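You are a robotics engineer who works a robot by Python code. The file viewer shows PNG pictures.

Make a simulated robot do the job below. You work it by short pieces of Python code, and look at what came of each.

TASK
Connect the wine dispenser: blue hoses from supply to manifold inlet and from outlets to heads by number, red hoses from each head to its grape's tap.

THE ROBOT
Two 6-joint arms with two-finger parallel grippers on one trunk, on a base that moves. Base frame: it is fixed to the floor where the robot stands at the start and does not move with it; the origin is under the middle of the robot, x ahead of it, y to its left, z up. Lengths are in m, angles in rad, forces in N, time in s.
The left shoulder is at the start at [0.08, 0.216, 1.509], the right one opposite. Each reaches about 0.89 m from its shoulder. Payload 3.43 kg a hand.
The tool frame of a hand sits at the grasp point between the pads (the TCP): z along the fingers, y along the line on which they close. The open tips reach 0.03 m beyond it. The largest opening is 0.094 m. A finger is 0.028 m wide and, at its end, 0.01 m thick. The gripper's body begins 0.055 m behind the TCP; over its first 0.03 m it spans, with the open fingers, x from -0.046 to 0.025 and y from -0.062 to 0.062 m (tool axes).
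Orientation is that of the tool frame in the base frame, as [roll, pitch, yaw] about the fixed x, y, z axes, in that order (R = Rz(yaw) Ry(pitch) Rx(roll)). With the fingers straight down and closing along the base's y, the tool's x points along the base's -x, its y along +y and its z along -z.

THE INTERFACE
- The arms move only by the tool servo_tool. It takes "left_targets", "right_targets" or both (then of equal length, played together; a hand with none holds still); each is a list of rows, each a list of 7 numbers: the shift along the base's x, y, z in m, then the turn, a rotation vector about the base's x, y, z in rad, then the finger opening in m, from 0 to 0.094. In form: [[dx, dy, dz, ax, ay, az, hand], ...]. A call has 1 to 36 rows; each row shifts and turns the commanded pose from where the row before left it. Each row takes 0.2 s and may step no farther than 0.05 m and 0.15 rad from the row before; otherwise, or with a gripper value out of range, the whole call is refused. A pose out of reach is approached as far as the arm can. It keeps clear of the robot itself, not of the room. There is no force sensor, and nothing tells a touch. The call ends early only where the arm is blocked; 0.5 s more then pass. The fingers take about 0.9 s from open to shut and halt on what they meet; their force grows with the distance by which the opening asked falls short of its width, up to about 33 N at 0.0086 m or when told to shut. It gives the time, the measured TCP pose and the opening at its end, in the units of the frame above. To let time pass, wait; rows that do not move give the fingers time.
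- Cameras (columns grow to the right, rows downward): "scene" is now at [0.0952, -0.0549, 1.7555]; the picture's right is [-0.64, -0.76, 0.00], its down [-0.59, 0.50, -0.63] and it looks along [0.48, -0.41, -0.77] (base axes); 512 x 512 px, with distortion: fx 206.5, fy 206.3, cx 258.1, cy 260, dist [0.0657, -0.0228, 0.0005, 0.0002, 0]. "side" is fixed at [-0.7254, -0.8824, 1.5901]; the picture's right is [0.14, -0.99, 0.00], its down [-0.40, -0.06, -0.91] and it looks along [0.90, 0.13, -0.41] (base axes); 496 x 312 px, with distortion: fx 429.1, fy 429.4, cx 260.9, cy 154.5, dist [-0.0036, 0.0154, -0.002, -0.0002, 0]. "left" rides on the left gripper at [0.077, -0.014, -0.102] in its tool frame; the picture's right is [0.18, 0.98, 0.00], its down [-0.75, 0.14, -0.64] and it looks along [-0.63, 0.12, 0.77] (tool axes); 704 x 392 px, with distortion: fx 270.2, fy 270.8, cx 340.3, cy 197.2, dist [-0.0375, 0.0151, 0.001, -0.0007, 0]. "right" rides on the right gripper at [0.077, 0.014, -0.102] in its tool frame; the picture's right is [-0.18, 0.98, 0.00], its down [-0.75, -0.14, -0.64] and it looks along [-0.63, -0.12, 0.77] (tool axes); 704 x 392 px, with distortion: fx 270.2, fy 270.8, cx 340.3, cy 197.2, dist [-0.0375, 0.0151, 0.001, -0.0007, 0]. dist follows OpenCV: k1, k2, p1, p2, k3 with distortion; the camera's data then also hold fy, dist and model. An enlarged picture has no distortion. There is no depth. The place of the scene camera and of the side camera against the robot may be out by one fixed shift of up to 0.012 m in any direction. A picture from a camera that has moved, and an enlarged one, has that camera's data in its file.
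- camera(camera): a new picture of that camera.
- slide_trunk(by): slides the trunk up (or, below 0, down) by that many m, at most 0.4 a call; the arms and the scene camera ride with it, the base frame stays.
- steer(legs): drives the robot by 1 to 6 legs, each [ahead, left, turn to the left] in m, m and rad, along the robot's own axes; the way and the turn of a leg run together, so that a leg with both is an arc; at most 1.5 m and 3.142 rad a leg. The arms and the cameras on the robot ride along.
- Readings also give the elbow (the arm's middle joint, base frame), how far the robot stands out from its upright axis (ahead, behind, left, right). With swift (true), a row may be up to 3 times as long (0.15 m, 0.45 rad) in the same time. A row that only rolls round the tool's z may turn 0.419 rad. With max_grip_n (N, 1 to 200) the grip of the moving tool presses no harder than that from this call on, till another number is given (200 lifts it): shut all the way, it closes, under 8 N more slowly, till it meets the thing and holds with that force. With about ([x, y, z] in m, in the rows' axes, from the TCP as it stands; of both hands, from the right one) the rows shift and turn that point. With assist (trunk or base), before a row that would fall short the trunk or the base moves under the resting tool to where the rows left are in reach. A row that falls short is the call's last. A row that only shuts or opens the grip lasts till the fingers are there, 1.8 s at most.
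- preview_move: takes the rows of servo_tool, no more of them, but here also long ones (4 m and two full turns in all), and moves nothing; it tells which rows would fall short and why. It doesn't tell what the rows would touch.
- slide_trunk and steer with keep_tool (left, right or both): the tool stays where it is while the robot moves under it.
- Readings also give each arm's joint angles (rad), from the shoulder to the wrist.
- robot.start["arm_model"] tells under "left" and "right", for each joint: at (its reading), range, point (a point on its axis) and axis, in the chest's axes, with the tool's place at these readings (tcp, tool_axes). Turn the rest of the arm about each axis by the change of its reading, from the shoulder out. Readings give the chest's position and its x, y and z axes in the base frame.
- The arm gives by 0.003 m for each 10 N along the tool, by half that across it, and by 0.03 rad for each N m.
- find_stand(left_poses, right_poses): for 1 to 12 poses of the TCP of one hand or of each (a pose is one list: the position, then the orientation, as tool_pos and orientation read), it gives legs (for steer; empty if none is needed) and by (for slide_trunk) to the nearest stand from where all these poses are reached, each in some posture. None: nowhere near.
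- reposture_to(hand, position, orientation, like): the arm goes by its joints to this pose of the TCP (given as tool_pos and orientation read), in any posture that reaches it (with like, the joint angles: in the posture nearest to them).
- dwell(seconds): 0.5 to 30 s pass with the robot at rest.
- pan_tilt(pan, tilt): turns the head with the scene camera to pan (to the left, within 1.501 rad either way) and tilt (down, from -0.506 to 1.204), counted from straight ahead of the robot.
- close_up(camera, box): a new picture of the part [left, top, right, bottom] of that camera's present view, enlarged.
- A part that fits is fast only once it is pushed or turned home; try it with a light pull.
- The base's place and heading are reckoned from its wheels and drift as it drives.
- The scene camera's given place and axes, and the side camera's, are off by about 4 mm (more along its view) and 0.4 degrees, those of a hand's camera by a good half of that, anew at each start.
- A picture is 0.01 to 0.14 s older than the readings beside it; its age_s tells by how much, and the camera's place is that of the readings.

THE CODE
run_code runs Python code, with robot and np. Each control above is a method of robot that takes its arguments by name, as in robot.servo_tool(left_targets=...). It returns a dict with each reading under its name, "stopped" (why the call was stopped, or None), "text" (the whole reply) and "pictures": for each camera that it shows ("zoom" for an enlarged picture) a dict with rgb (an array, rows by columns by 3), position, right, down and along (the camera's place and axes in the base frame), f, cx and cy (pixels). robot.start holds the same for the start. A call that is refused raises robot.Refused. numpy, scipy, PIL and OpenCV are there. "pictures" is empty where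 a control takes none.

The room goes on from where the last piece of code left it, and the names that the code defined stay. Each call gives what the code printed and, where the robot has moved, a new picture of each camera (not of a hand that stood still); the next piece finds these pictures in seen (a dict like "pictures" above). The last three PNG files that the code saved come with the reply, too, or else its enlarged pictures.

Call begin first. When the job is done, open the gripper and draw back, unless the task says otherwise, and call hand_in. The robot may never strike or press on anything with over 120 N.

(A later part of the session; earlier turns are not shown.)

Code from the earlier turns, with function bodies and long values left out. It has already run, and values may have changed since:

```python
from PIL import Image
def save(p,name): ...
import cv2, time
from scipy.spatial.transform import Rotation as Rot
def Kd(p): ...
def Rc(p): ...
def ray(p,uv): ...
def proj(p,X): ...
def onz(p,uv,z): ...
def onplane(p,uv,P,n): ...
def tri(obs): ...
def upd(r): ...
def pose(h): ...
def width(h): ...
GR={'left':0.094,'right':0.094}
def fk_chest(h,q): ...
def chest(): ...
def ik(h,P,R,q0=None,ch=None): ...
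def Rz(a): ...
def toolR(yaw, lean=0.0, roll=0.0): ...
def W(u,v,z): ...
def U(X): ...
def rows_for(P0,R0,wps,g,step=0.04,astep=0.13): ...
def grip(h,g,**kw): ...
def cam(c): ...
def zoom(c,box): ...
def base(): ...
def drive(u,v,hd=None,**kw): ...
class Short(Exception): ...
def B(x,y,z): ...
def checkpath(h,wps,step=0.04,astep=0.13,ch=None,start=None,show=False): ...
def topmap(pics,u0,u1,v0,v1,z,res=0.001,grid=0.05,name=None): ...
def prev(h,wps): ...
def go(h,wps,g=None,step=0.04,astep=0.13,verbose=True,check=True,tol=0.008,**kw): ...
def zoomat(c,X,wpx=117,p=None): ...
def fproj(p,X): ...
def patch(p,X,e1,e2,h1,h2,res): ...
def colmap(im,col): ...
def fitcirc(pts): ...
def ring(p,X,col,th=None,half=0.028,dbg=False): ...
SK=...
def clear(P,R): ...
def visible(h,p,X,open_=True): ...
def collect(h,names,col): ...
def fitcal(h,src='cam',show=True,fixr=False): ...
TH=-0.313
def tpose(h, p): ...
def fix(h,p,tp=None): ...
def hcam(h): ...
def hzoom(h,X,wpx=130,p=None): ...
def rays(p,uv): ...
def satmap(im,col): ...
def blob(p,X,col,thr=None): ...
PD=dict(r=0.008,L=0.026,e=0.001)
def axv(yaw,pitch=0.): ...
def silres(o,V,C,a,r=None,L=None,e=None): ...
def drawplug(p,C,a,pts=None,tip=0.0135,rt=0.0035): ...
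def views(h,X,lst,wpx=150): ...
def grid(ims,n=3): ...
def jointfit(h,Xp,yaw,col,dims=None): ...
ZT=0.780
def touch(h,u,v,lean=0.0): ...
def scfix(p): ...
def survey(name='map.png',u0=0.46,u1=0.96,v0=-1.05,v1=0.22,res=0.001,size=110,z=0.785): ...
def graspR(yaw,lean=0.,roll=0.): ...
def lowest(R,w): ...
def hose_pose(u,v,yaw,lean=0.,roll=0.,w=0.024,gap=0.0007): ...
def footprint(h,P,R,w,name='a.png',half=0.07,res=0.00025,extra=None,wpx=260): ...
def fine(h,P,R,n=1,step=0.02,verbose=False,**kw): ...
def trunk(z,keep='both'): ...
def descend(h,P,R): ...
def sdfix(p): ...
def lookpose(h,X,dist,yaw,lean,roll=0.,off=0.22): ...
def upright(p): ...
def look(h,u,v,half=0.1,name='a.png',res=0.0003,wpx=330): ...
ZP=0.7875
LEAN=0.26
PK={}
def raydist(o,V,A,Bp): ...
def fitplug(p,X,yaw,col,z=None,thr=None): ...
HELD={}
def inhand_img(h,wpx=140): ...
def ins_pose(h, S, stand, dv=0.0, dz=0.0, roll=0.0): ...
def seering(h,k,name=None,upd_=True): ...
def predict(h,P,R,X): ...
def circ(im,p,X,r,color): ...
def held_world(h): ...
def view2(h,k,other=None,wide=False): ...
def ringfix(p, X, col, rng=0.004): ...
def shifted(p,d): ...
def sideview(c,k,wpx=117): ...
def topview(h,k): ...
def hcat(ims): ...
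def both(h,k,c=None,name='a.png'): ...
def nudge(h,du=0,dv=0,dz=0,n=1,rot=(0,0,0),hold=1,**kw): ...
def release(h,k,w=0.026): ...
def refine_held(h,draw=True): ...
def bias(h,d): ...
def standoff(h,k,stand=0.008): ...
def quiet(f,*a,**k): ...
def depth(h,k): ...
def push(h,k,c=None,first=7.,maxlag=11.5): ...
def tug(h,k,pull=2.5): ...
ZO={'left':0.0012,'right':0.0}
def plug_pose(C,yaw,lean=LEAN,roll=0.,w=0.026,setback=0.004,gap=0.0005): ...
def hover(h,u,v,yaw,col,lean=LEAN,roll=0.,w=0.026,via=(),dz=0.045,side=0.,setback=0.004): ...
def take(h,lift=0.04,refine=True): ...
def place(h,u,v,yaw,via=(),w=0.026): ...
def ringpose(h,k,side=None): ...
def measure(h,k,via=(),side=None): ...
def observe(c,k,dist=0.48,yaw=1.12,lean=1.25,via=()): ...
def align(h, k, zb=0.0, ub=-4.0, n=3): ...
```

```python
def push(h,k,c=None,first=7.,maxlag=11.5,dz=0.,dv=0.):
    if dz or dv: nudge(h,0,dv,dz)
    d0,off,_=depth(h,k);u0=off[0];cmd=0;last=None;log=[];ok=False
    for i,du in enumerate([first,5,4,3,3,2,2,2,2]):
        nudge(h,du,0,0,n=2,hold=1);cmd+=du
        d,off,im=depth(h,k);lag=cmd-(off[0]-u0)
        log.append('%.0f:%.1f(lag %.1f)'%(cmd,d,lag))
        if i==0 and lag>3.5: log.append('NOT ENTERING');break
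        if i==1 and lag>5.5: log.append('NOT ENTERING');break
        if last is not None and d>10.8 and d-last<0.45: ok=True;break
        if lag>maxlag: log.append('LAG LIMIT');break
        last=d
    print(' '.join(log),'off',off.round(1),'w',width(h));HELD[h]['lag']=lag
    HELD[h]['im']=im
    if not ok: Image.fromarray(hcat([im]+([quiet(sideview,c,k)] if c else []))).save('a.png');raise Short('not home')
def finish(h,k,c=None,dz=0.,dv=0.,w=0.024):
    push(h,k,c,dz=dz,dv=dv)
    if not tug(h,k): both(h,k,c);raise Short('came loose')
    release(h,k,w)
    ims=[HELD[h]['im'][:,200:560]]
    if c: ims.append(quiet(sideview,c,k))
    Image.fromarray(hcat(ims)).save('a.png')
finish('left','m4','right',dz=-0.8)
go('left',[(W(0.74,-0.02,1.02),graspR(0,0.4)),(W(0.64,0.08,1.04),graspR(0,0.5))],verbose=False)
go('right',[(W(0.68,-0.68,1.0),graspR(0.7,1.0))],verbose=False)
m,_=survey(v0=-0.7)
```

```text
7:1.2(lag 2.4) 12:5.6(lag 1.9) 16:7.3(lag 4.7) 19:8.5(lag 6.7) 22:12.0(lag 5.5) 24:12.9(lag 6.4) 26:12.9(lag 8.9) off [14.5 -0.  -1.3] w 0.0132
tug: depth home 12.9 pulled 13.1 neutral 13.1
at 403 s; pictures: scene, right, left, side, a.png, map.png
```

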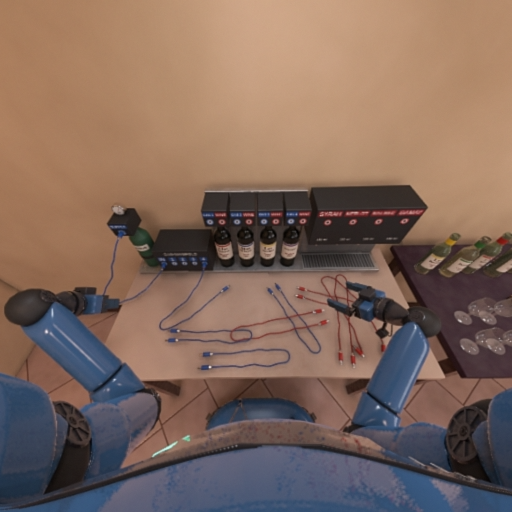

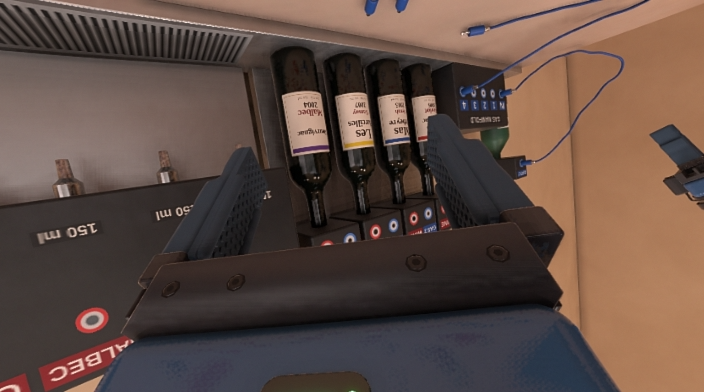

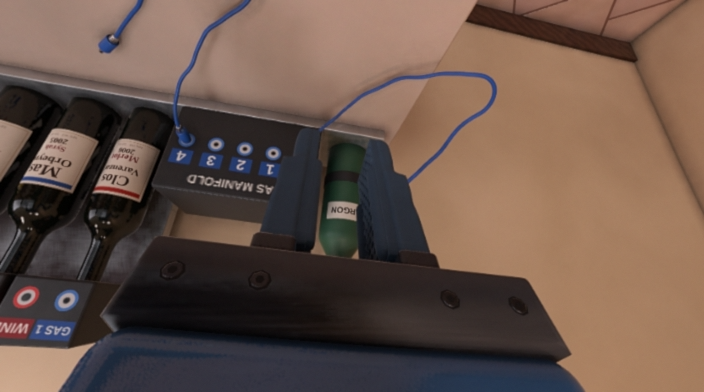

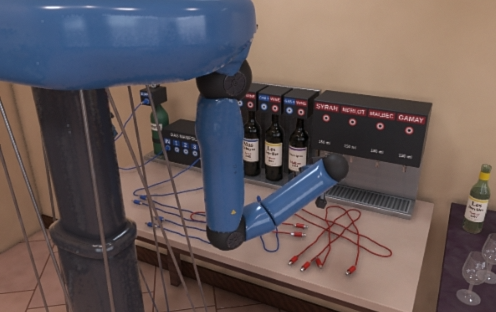

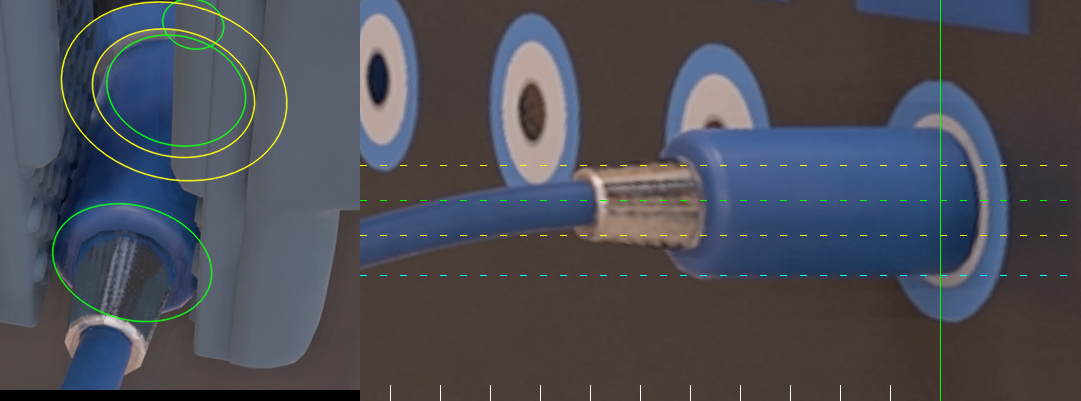

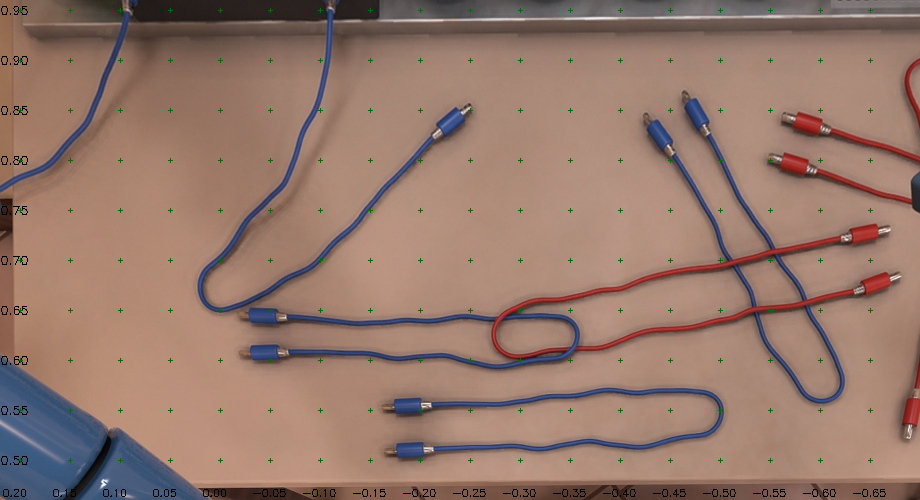

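```python
def hose_pose(u,v,yaw,lean=0.,roll=0.,w=0.024,gap=0.0007,h='right'):
    R=graspR(yaw,lean,roll);tipc=R@np.array([0,0,0.03])
    P=W(u,v,0)-tipc;P[2]=ZT+ZO[h]+gap-lowest(R,w);return P,R
Pg,Rg=hose_pose(0.772,-0.496,0.5,w=0.058)
go('right',[(W(0.74,-0.55,0.94),graspR(0.5,0.3)),(Pg+[0,0,0.06],Rg)],g=0.058)
footprint('right',Pg,Rg,0.058,name='b.png');
```

```text
right at [ 0.7749 -0.4995  0.8701] err [ 2.9 -3.5 -0.6] ang [ 0.002  0.002 -0.003] w 0.0574 q [-0.239, 0.356, 0.0, 1.395, 0.002, -1.751, -0.26]
at 405 s; pictures: scene, right, side, b.png
```

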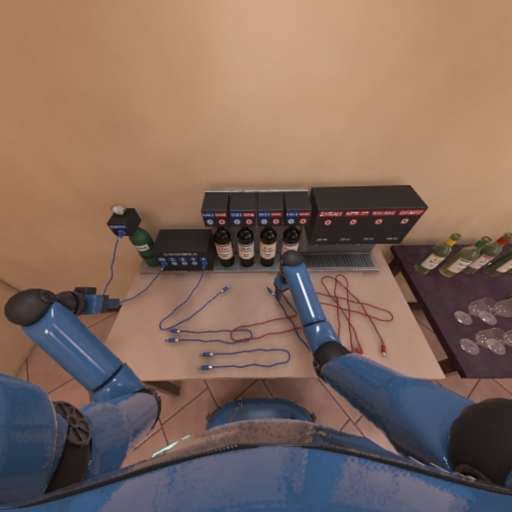

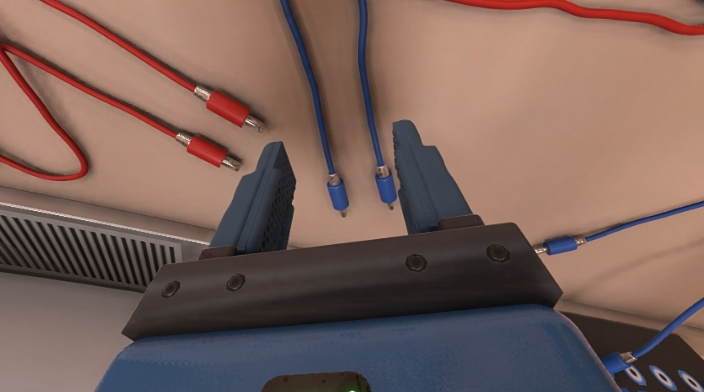

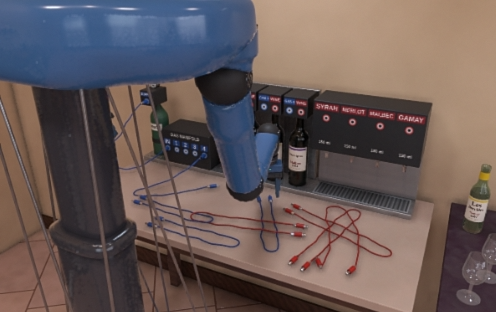

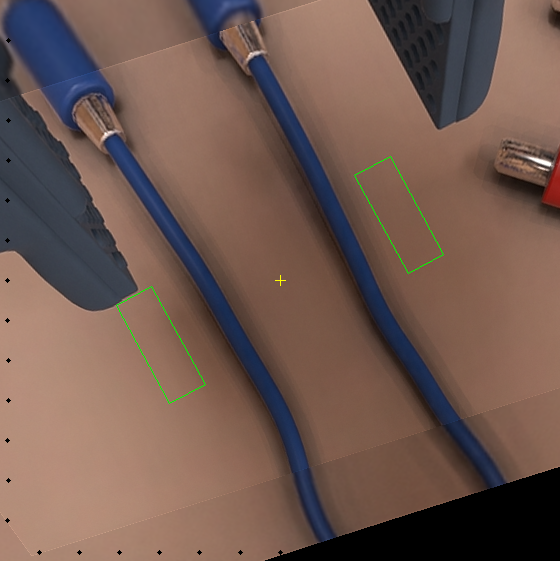

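```python
descend('right',Pg,Rg)
grip('right',0.0,max_grip_n=12);print(width('right'))
go('right',[(W(0.80,-0.47,0.835),graspR(0.7,0.1)),(W(0.825,-0.41,0.89),graspR(1.0,0.2)),(W(0.82,-0.34,0.93),graspR(1.2,0.2))],step=0.012,astep=0.07)
z=sdfix(zoom('side',[180,140,340,270]));save(z,'a.png')
z=zoomat('scene',W(0.74,-0.47,0.8),130);save(z,'b.png')
```

```text
fine err [-0.1 -1.6  0.1] [0.004 0.001 0.003]
0.0082
right at [ 0.8193 -0.3396  0.9313] err [-0.7  0.4  1.3] ang [0.002 0.002 0.002] w 0.0083 q [-0.443, 0.586, 0.0, 1.197, 0.141, -1.639, -0.742]
at 414 s; pictures: scene, right, side, a.png, b.png
```

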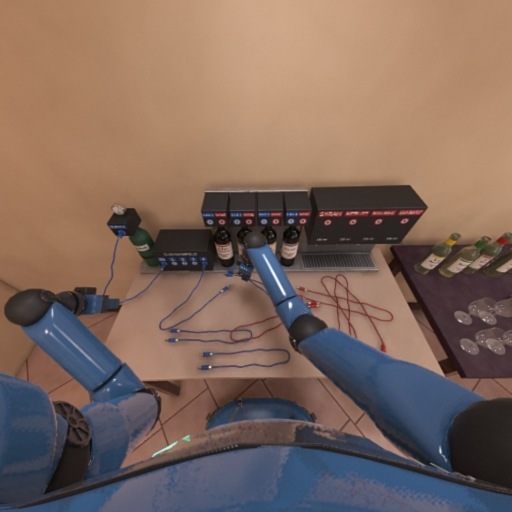

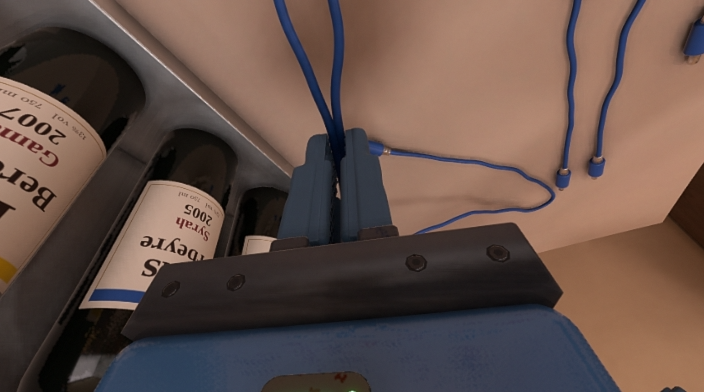

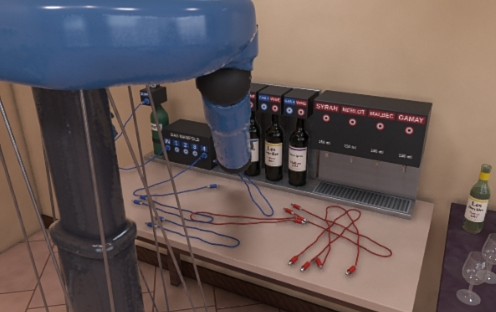

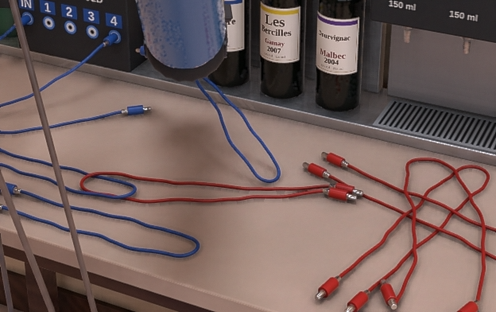

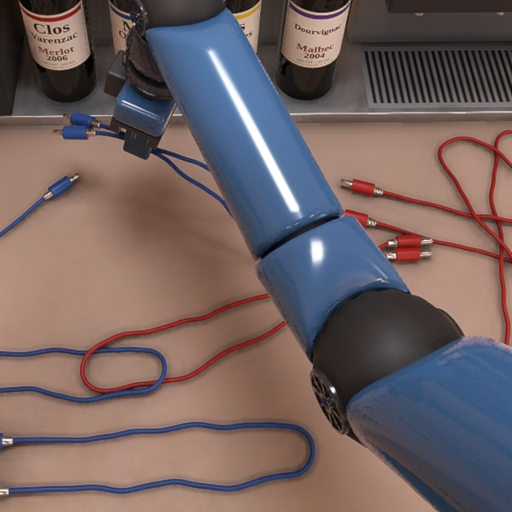

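```python
Pd,Rd=hose_pose(0.728,-0.285,1.72,w=0.03,gap=0.004)
go('right',[(W(0.76,-0.30,0.90),graspR(1.6,0.1)),(Pd+[0,0,0.03],Rd),(Pd,Rd)],step=0.012,astep=0.07)
grip('right',0.05)
go('right',[(Pd+[0,0,0.07],Rd),(W(0.70,-0.55,0.97),graspR(0.9,0.5)),(W(0.66,-0.8,1.0),graspR(0.5,0.8))],verbose=False)
m,_=survey(v0=-0.8)
```

```text
right at [ 0.7296 -0.2844  0.8138] err [ 1.6  0.6 -0.2] ang [ 0.005 -0.001  0.002] w 0.0083 q [-0.661, 0.559, 0.0, 0.892, 0.003, -1.449, -1.063]
at 423 s; pictures: scene, right, side, map.png
```

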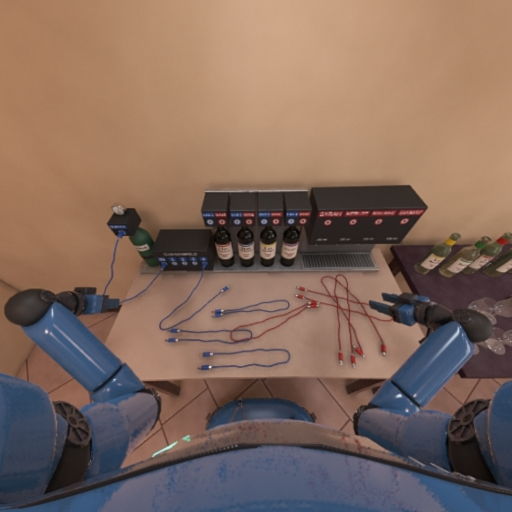

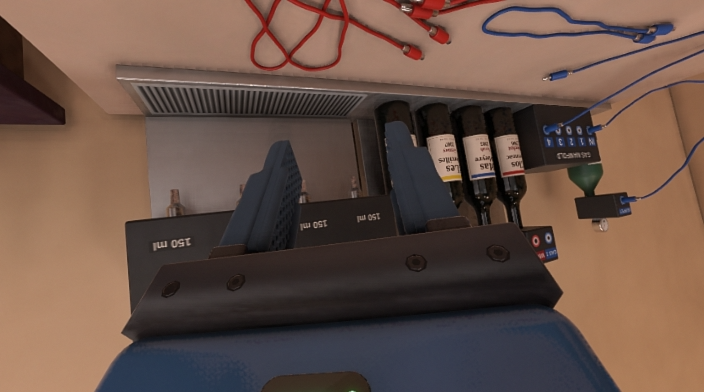

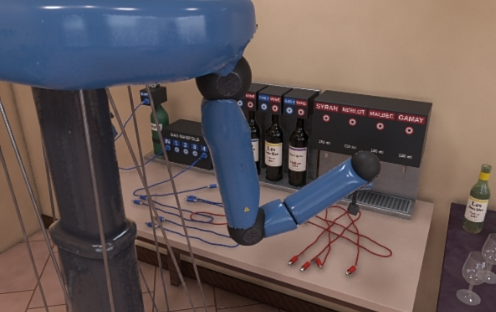

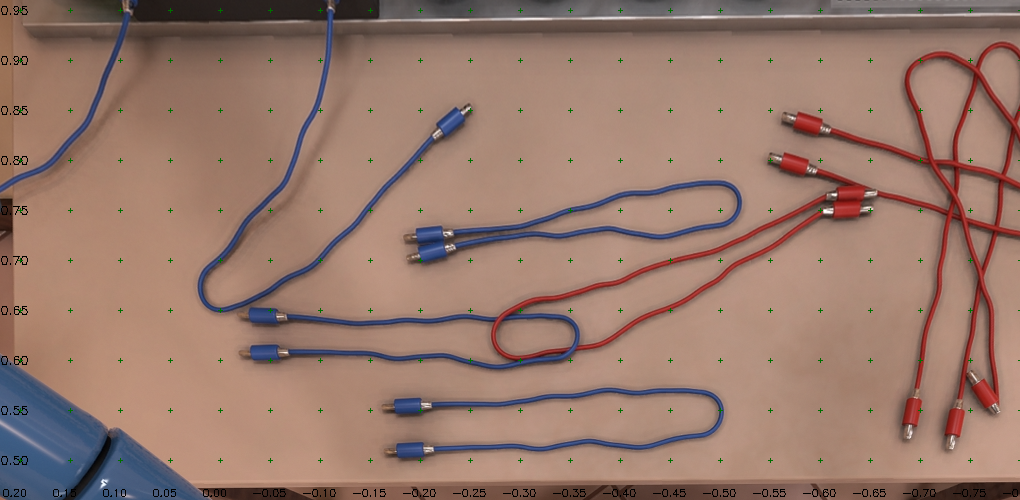

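```python
Pg,Rg=hose_pose(0.747,-0.415,1.70,w=0.0,gap=0.0012)
go('right',[(W(0.70,-0.55,0.95),graspR(1.2,0.3)),(Pg+[0,0,0.05],Rg)],g=0.0,verbose=False)
footprint('right',Pg,Rg,0.0,name='b.png')
descend('right',Pg,Rg)
for g in(0.012,0.024,0.036,0.048): grip('right',g)
grip('right',0.03)
go('right',[(Pg+[0,0,0.07],Rg),(W(0.70,-0.55,0.97),graspR(0.9,0.5)),(W(0.66,-0.8,1.0),graspR(0.5,0.8))],verbose=False)
m,_=survey(v0=-0.6,v1=0.1,u0=0.56,u1=0.9)
```

```text
fine err [-1.6  1.1 -0.5] [-0.003 -0.001  0.002]
at 437 s; pictures: scene, right, side, b.png, map.png
```

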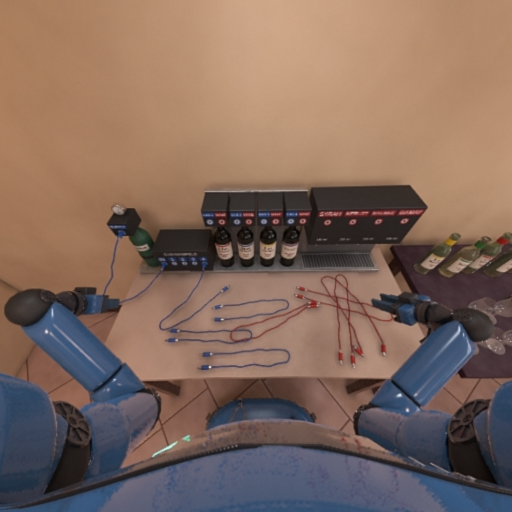

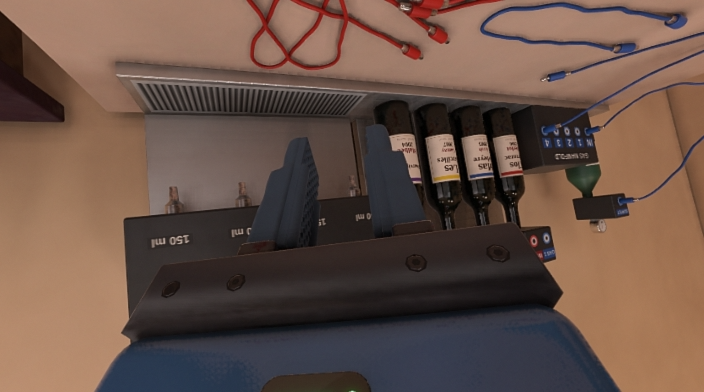

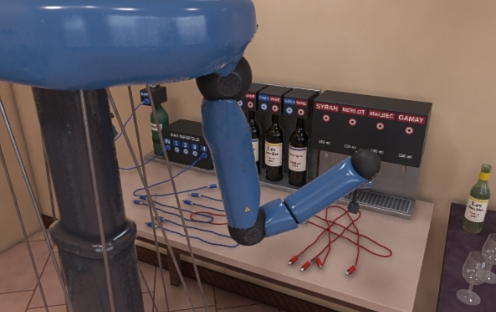

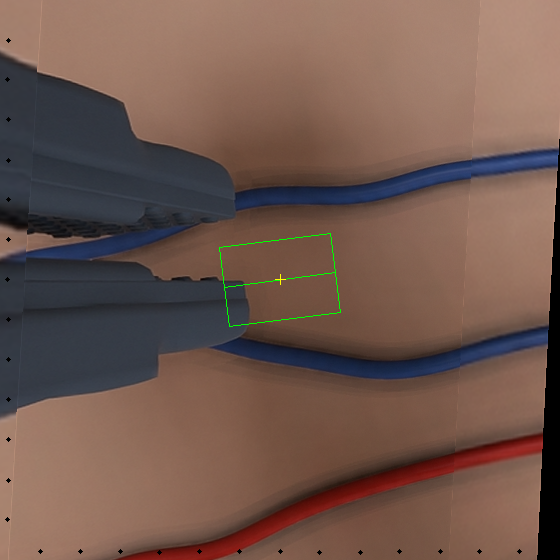

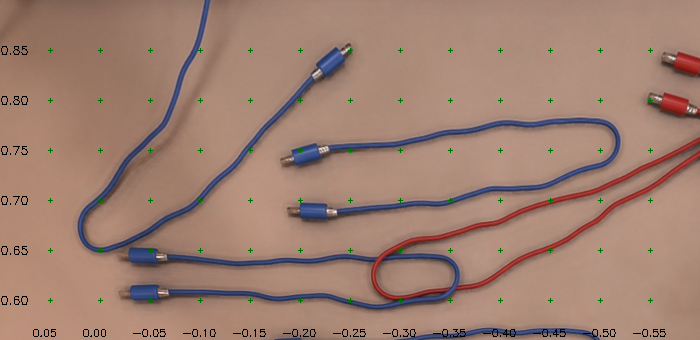

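```python
hover('left',0.841,-0.232,-0.85,'b',via=[(W(0.70,-0.05,1.02),graspR(-0.3,0.4)),(W(0.80,-0.22,0.98),graspR(-0.8,0.26))])
```

```text
plug [ 0.8369 -0.2328  0.7887] -0.873 med 0.092 reach None c [-0.0053 -0.      0.0279]
at 440 s; pictures: scene, left, side, a.png
```

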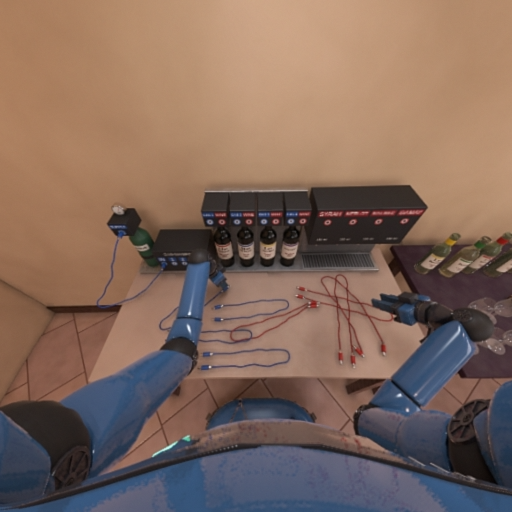

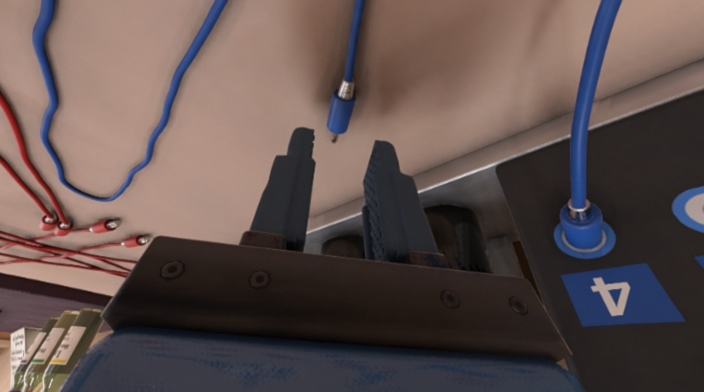

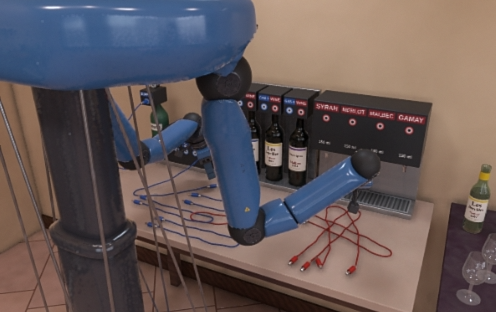

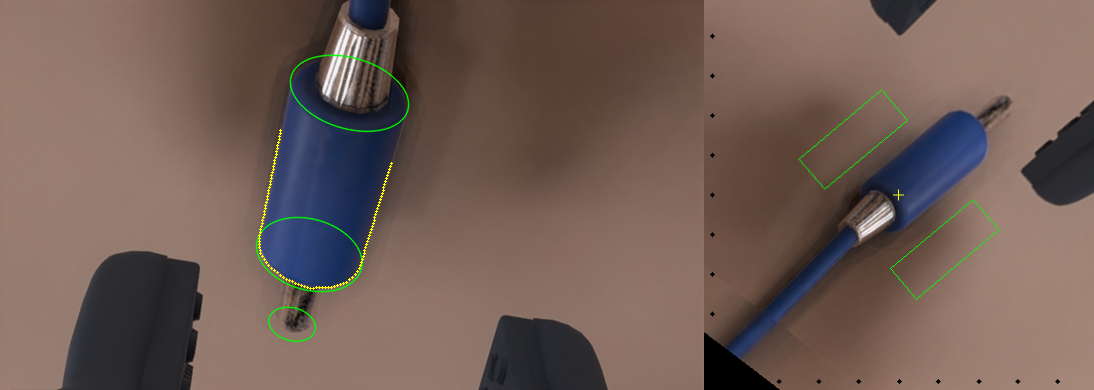

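```python
take('left')
go('left',[(W(0.83,-0.25,0.97),graspR(-0.5,0.3))],step=0.02,verbose=False)
trunk(1.49)
measure('left','g4',via=[(W(0.83,-0.27,1.15),graspR(-0.2,0.3))],side=1)
standoff('left','g4')
observe('right','g4',dist=0.45,yaw=1.12,lean=1.3)
align('left','g4',zb=-0.4)
both('left','g4','right')
```

```text
grasp err [-0.2  0.5 -0.6]
width 0.0135 c [-0.0057  0.      0.0273] lean 0.266
held shift y,up mm -0.51 -0.68 res 0.04
chest 1.4867 [ 0.8301 -0.2496  0.969 ] [ 0.6589 -0.7991  1.0012]
left g4 [ 0.9298 -0.5093  1.1134] d [-0.4 -0.  -0.4] n 120
fine err [-0.7 -0.5  0.4] [ 0.002 -0.003 -0.004]
observer [ 0.7792 -0.8132  1.1829] [0.076 0.329]
align [-7.5  1.6 -4.4] z -4.4
align [-4.9  1.7  1.6] z 1.3
align [-5.8 -7.1 -1.6] z -2.3
align [-6.6  4.6  5.6] z 4.6
left ring shift [-0.  -0.9 -0.9] score 10.5 tip-ring mm [-6.6  4.6  5.5]
right ring shift [-0.  -1.   0.5] score 75.5
at 461 s; pictures: scene, right, left, side, b.png, a.png
```

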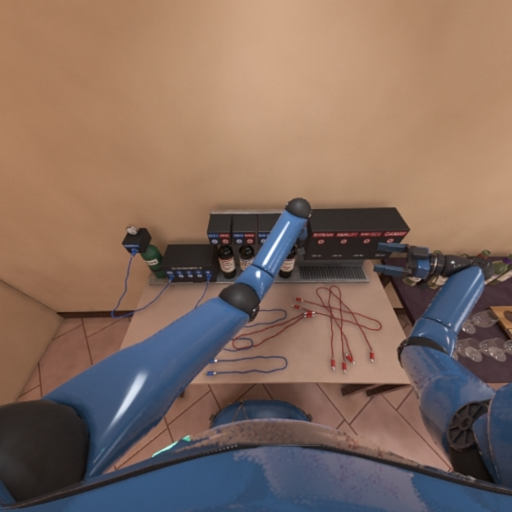

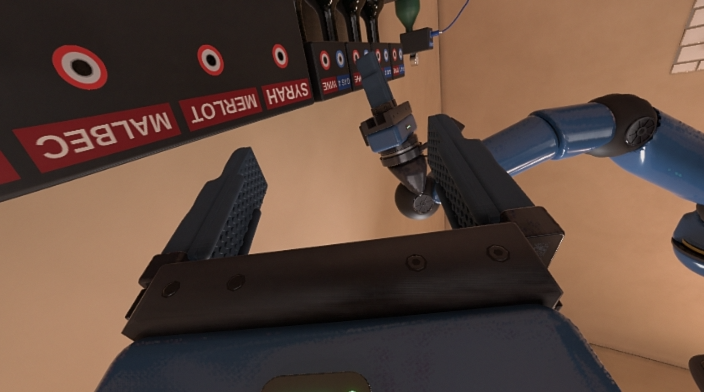

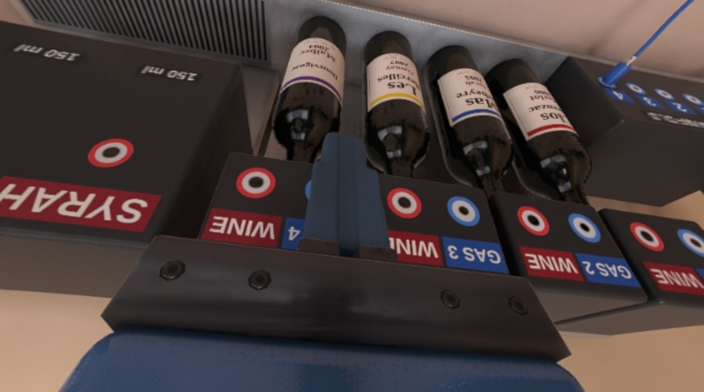

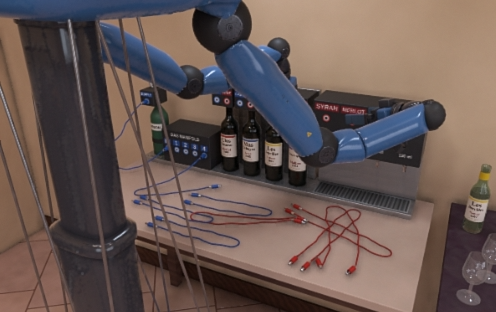

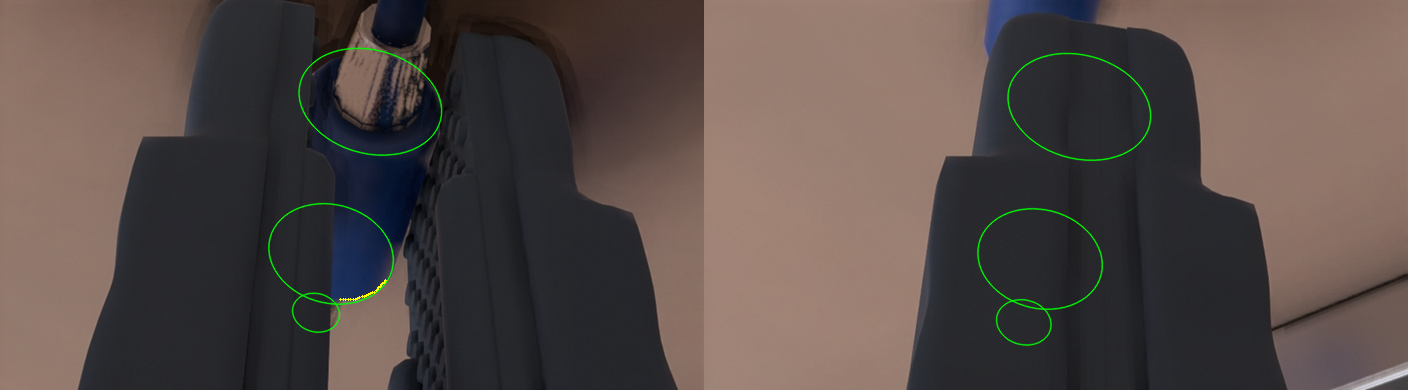

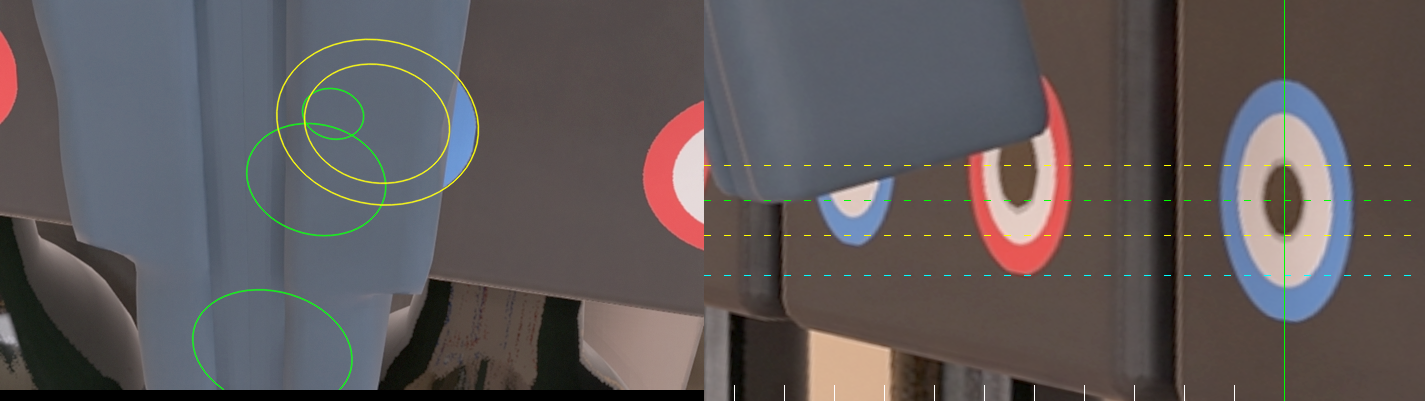

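```python
LEAN=0.15
def holding(h):
    if not 0.011<width(h)<0.016: raise Short('plug lost, width %.4f'%width(h))
_take=take
def take(h,lift=0.04,refine=True):
    _take(h,lift,refine);holding(h)
    if refine: 
        im=refine_held(h);Image.fromarray(im[:,200:560]).save('b.png')
_standoff=standoff
def standoff(h,k,stand=0.008):
    holding(h);_standoff(h,k,stand);holding(h)
def align(h,k,zb=0.,ub=-4.,n=3):
    us=[];cum=0;log=[]
    for i in range(n+1):
        holding(h);_,off,X=quiet(topview,h,k);us.append(off[0]-cum);u=np.mean(us)+cum;z=off[2]+(off[0]-u)/1.19
        e=np.array([ub-u,-off[1],zb-z]);log.append('(%.1f %.1f %.1f)'%(u,off[1],z))
        if abs(e[1])>4.5 or abs(e[2])>4.5: print(log);both(h,k);raise Short('odd offset')
        if i==n or(abs(e[0])<1.5 and abs(e[1])<0.5 and abs(e[2])<0.6): print('align',*log);return off
        if abs(e[0])<1.5: e[0]=0
        nudge(h,*e);cum+=e[0]
_hover=hover
def hover(h,u,v,yaw,col,lean=None,**k): return _hover(h,u,v,yaw,col,lean=LEAN if lean is None else lean,**k)
def findplug(u,v,col):
    X=W(u,v,ZP);z=scfix(zoomat('scene',X,85));o=blob(z,X,col,0.05 if col=='b' else 0.2);return U(onz(z,o[1],ZP))
P,R=pose('left')
go('left',[(P+W(-0.06,0,0.0),R),(W(0.78,-0.3,1.05),graspR(0,0.35))],g=0.03,verbose=False)
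go('right',[(W(0.68,-0.82,1.12),graspR(0.8,1.1))],verbose=False)
go('left',[(W(0.72,-0.05,1.02),graspR(-0.3,0.4))],verbose=False)
trunk(1.42)
m,_=survey(v0=-0.6,v1=0.1,u0=0.56,u1=0.92)
```

```text
chest 1.4246 [ 0.7203 -0.05    1.0203] [ 0.6794 -0.8201  1.1179]
at 468 s; pictures: scene, right, left, side, map.png
```

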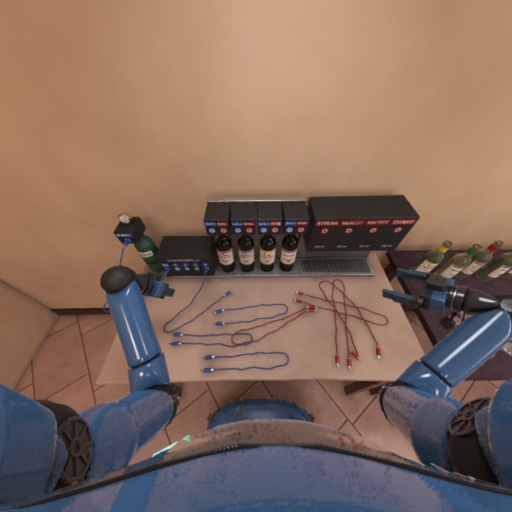

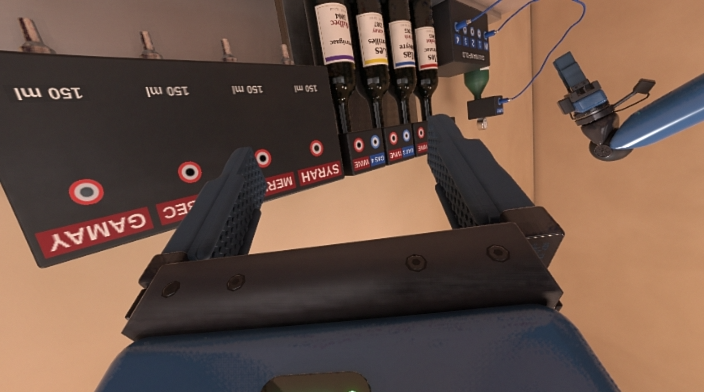

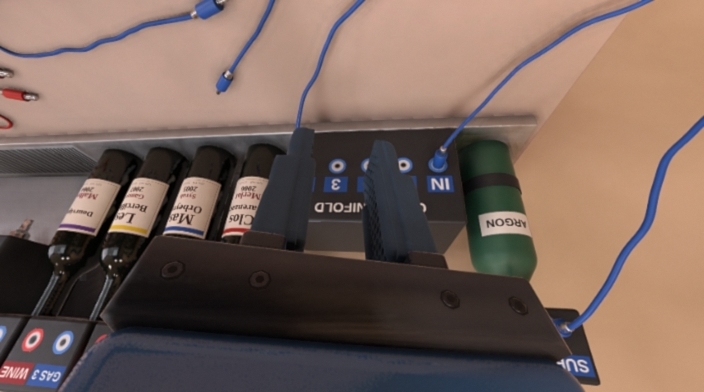

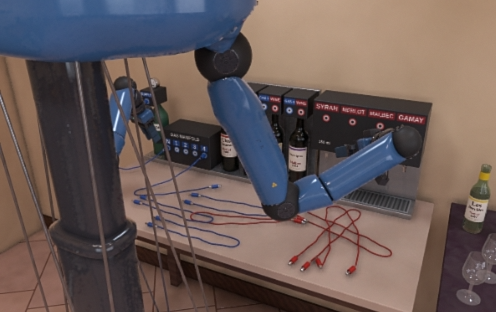

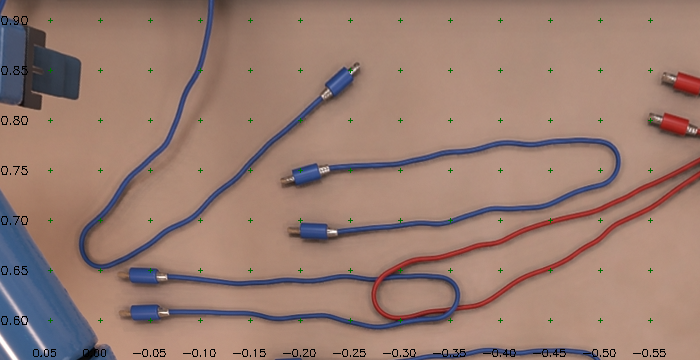

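```python
hover('left',0.838,-0.241,-0.87,'b',via=[(W(0.80,-0.22,0.98),graspR(-0.8,0.2))])
take('left')
upd(robot.dwell(seconds=2));print(width('left'));im=refine_held('left')
```

```text
plug [ 0.8366 -0.2406  0.7887] -0.847 med 0.135 reach None c [-0.0055 -0.      0.0259]
grasp err [-0.9  0.8 -0.4]
width 0.0133 c [-0.0066  0.      0.0256] lean 0.152
held shift y,up mm -0.41 0.03 res 0.04
held shift y,up mm 0.07 -0.05 res 0.02
0.0133
held shift y,up mm -0.01 0.02 res 0.04
at 477 s; pictures: scene, left, side, a.png, b.png
```

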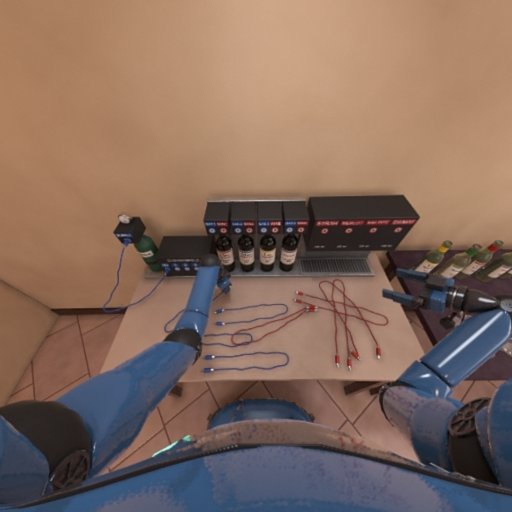

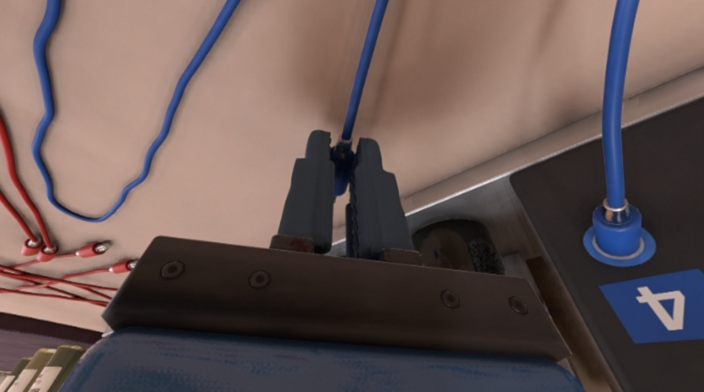

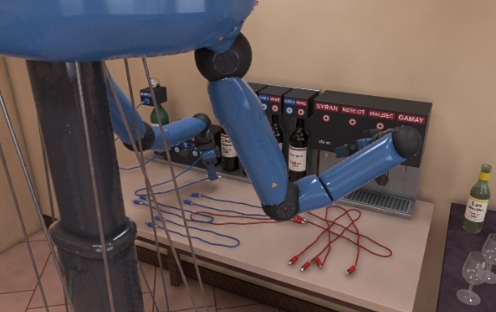

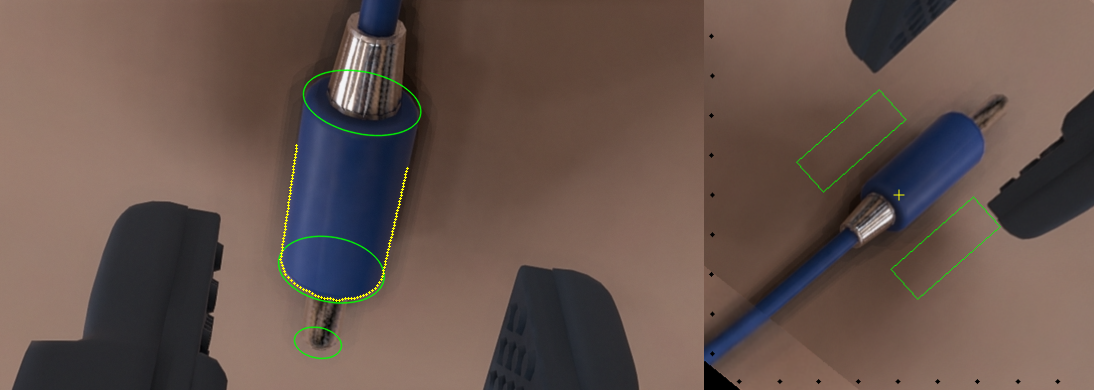

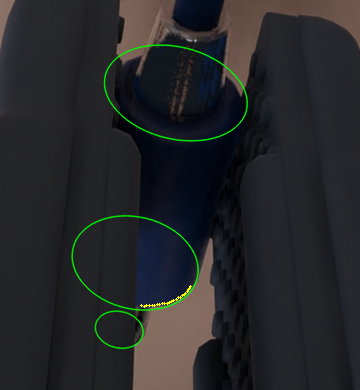

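```python
def cot(h,k):
    d=U(SK[k]-hcam(h)['position']);return d[0]/-d[2]
CT={}
def depth(h,k):
    im,off,X=quiet(topview,h,k);return off[0]+CT[h]*off[2],off,im
def align(h,k,zb=0.,ub=-4.,n=3):
    us=[];cum=0;log=[];CT[h]=cot(h,k)
    for i in range(n+1):
        holding(h);_,off,X=quiet(topview,h,k);us.append(off[0]-cum);u=np.mean(us)+cum;z=off[2]+(off[0]-u)/CT[h]
        e=np.array([ub-u,-off[1],zb-z]);log.append('(%.1f %.1f %.1f)'%(u,off[1],z))
        if abs(e[1])>4.5 or abs(e[2])>4.5: print(log);both(h,k);raise Short('odd offset')
        if i==n or(abs(e[0])<1.5 and abs(e[1])<0.5 and abs(e[2])<0.6): print('align',*log);return off
        if abs(e[0])<1.5: e[0]=0
        nudge(h,*e);cum+=e[0]
go('left',[(W(0.82,-0.25,0.97),graspR(-0.5,0.25))],step=0.02,verbose=False)
trunk(1.509)
go('left',[(W(0.83,-0.27,1.13),graspR(-0.2,0.3)),(W(0.84,-0.45,1.15),graspR(0,0.25))],step=0.02,verbose=False)
standoff('left','g4')
observe('right','g4',dist=0.45,yaw=1.12,lean=1.3)
align('left','g4',zb=-0.4)
both('left','g4','right')
```

```text
chest 1.5065 [ 0.82  -0.249  0.968] [ 0.6781 -0.8202  1.1181]
fine err [ 0.2  0.2 -0.1] [-0.007 -0.004  0.007]
observer [ 0.7792 -0.8132  1.1829] [0.076 0.329]
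align (-7.6 1.5 -1.4) (-4.3 -0.9 -0.1) (-4.3 0.3 -0.4)
left ring shift [-0.  -1.4  0.4] score 25.3 tip-ring mm [-4.2  0.6 -0.3]
right ring shift [-0.  -1.9  0.1] score 67.2
at 490 s; pictures: scene, right, left, side, a.png
```

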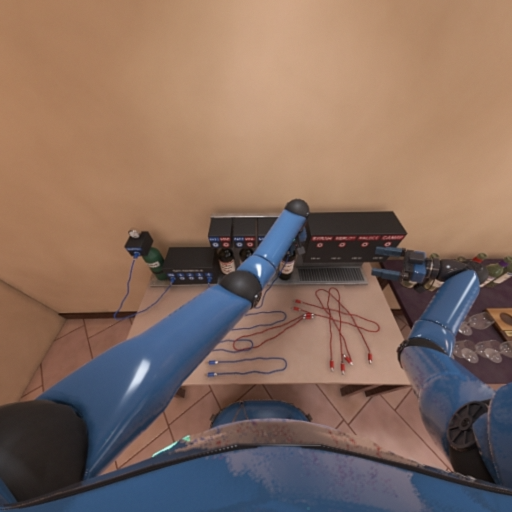

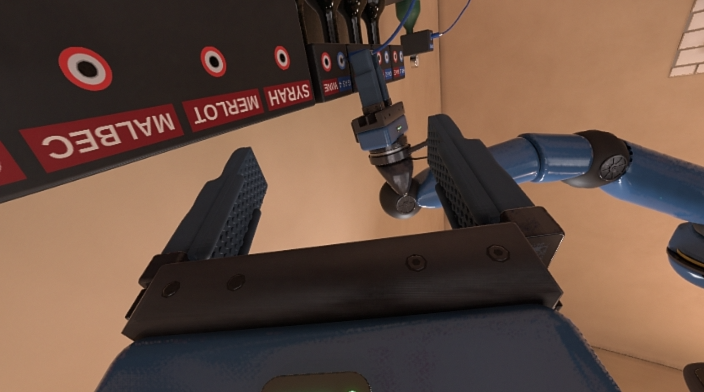

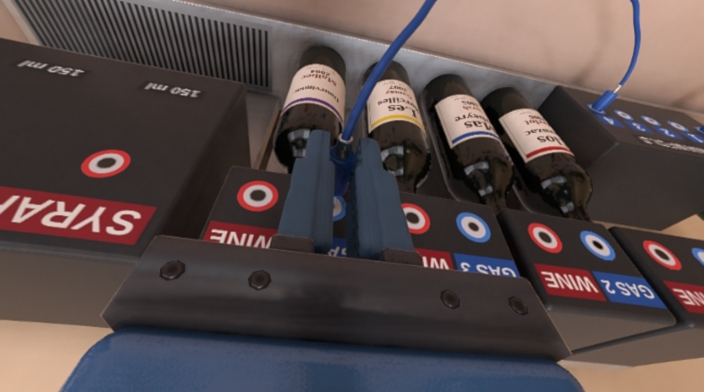

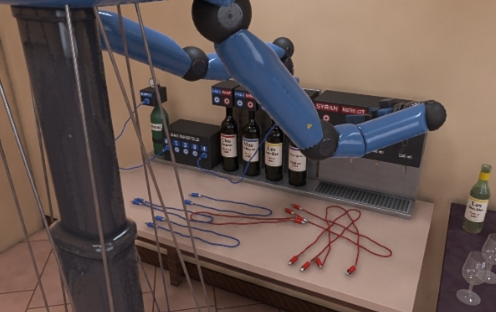

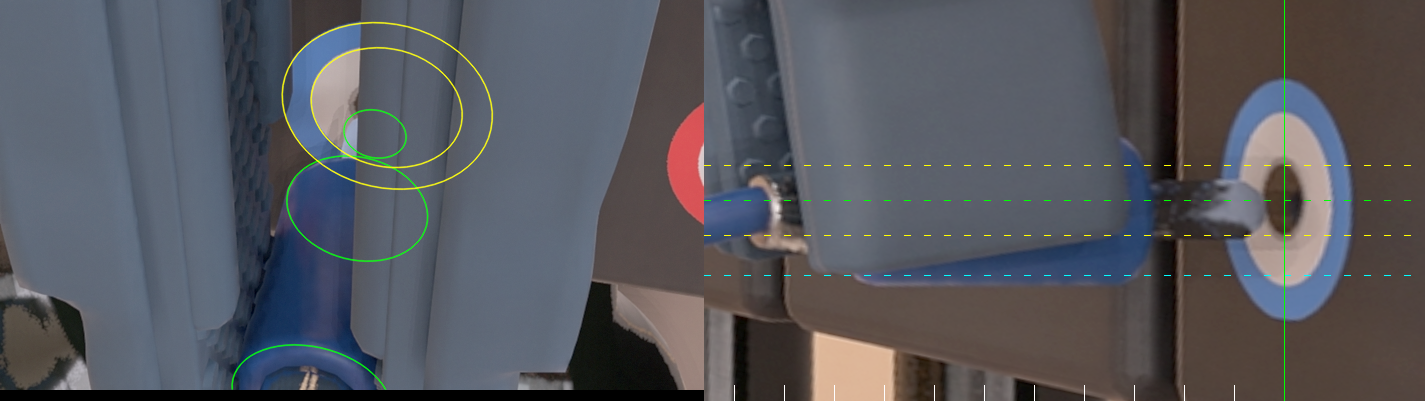

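```python
finish('left','g4','right',dz=0.8,dv=-0.4)
go('left',[(W(0.80,-0.35,1.22),graspR(0,0.5)),(W(0.72,-0.05,1.15),graspR(0,0.6)),(W(0.62,0.08,1.08),graspR(0,0.6))],verbose=False)
go('right',[(W(0.68,-0.85,1.12),graspR(0.8,1.1))],verbose=False)
m,_=survey(v0=-0.7)
```

```text
7:2.3(lag 1.2) 12:6.5(lag 0.6) 16:7.9(lag 4.3) 19:8.5(lag 6.9) 22:12.8(lag 5.9) 24:13.0(lag 7.8) off [12.  -0.3  0.8] w 0.0133
tug: depth home 13.1 pulled 13.1 neutral 13.2
at 504 s; pictures: scene, right, left, side, a.png, map.png
```

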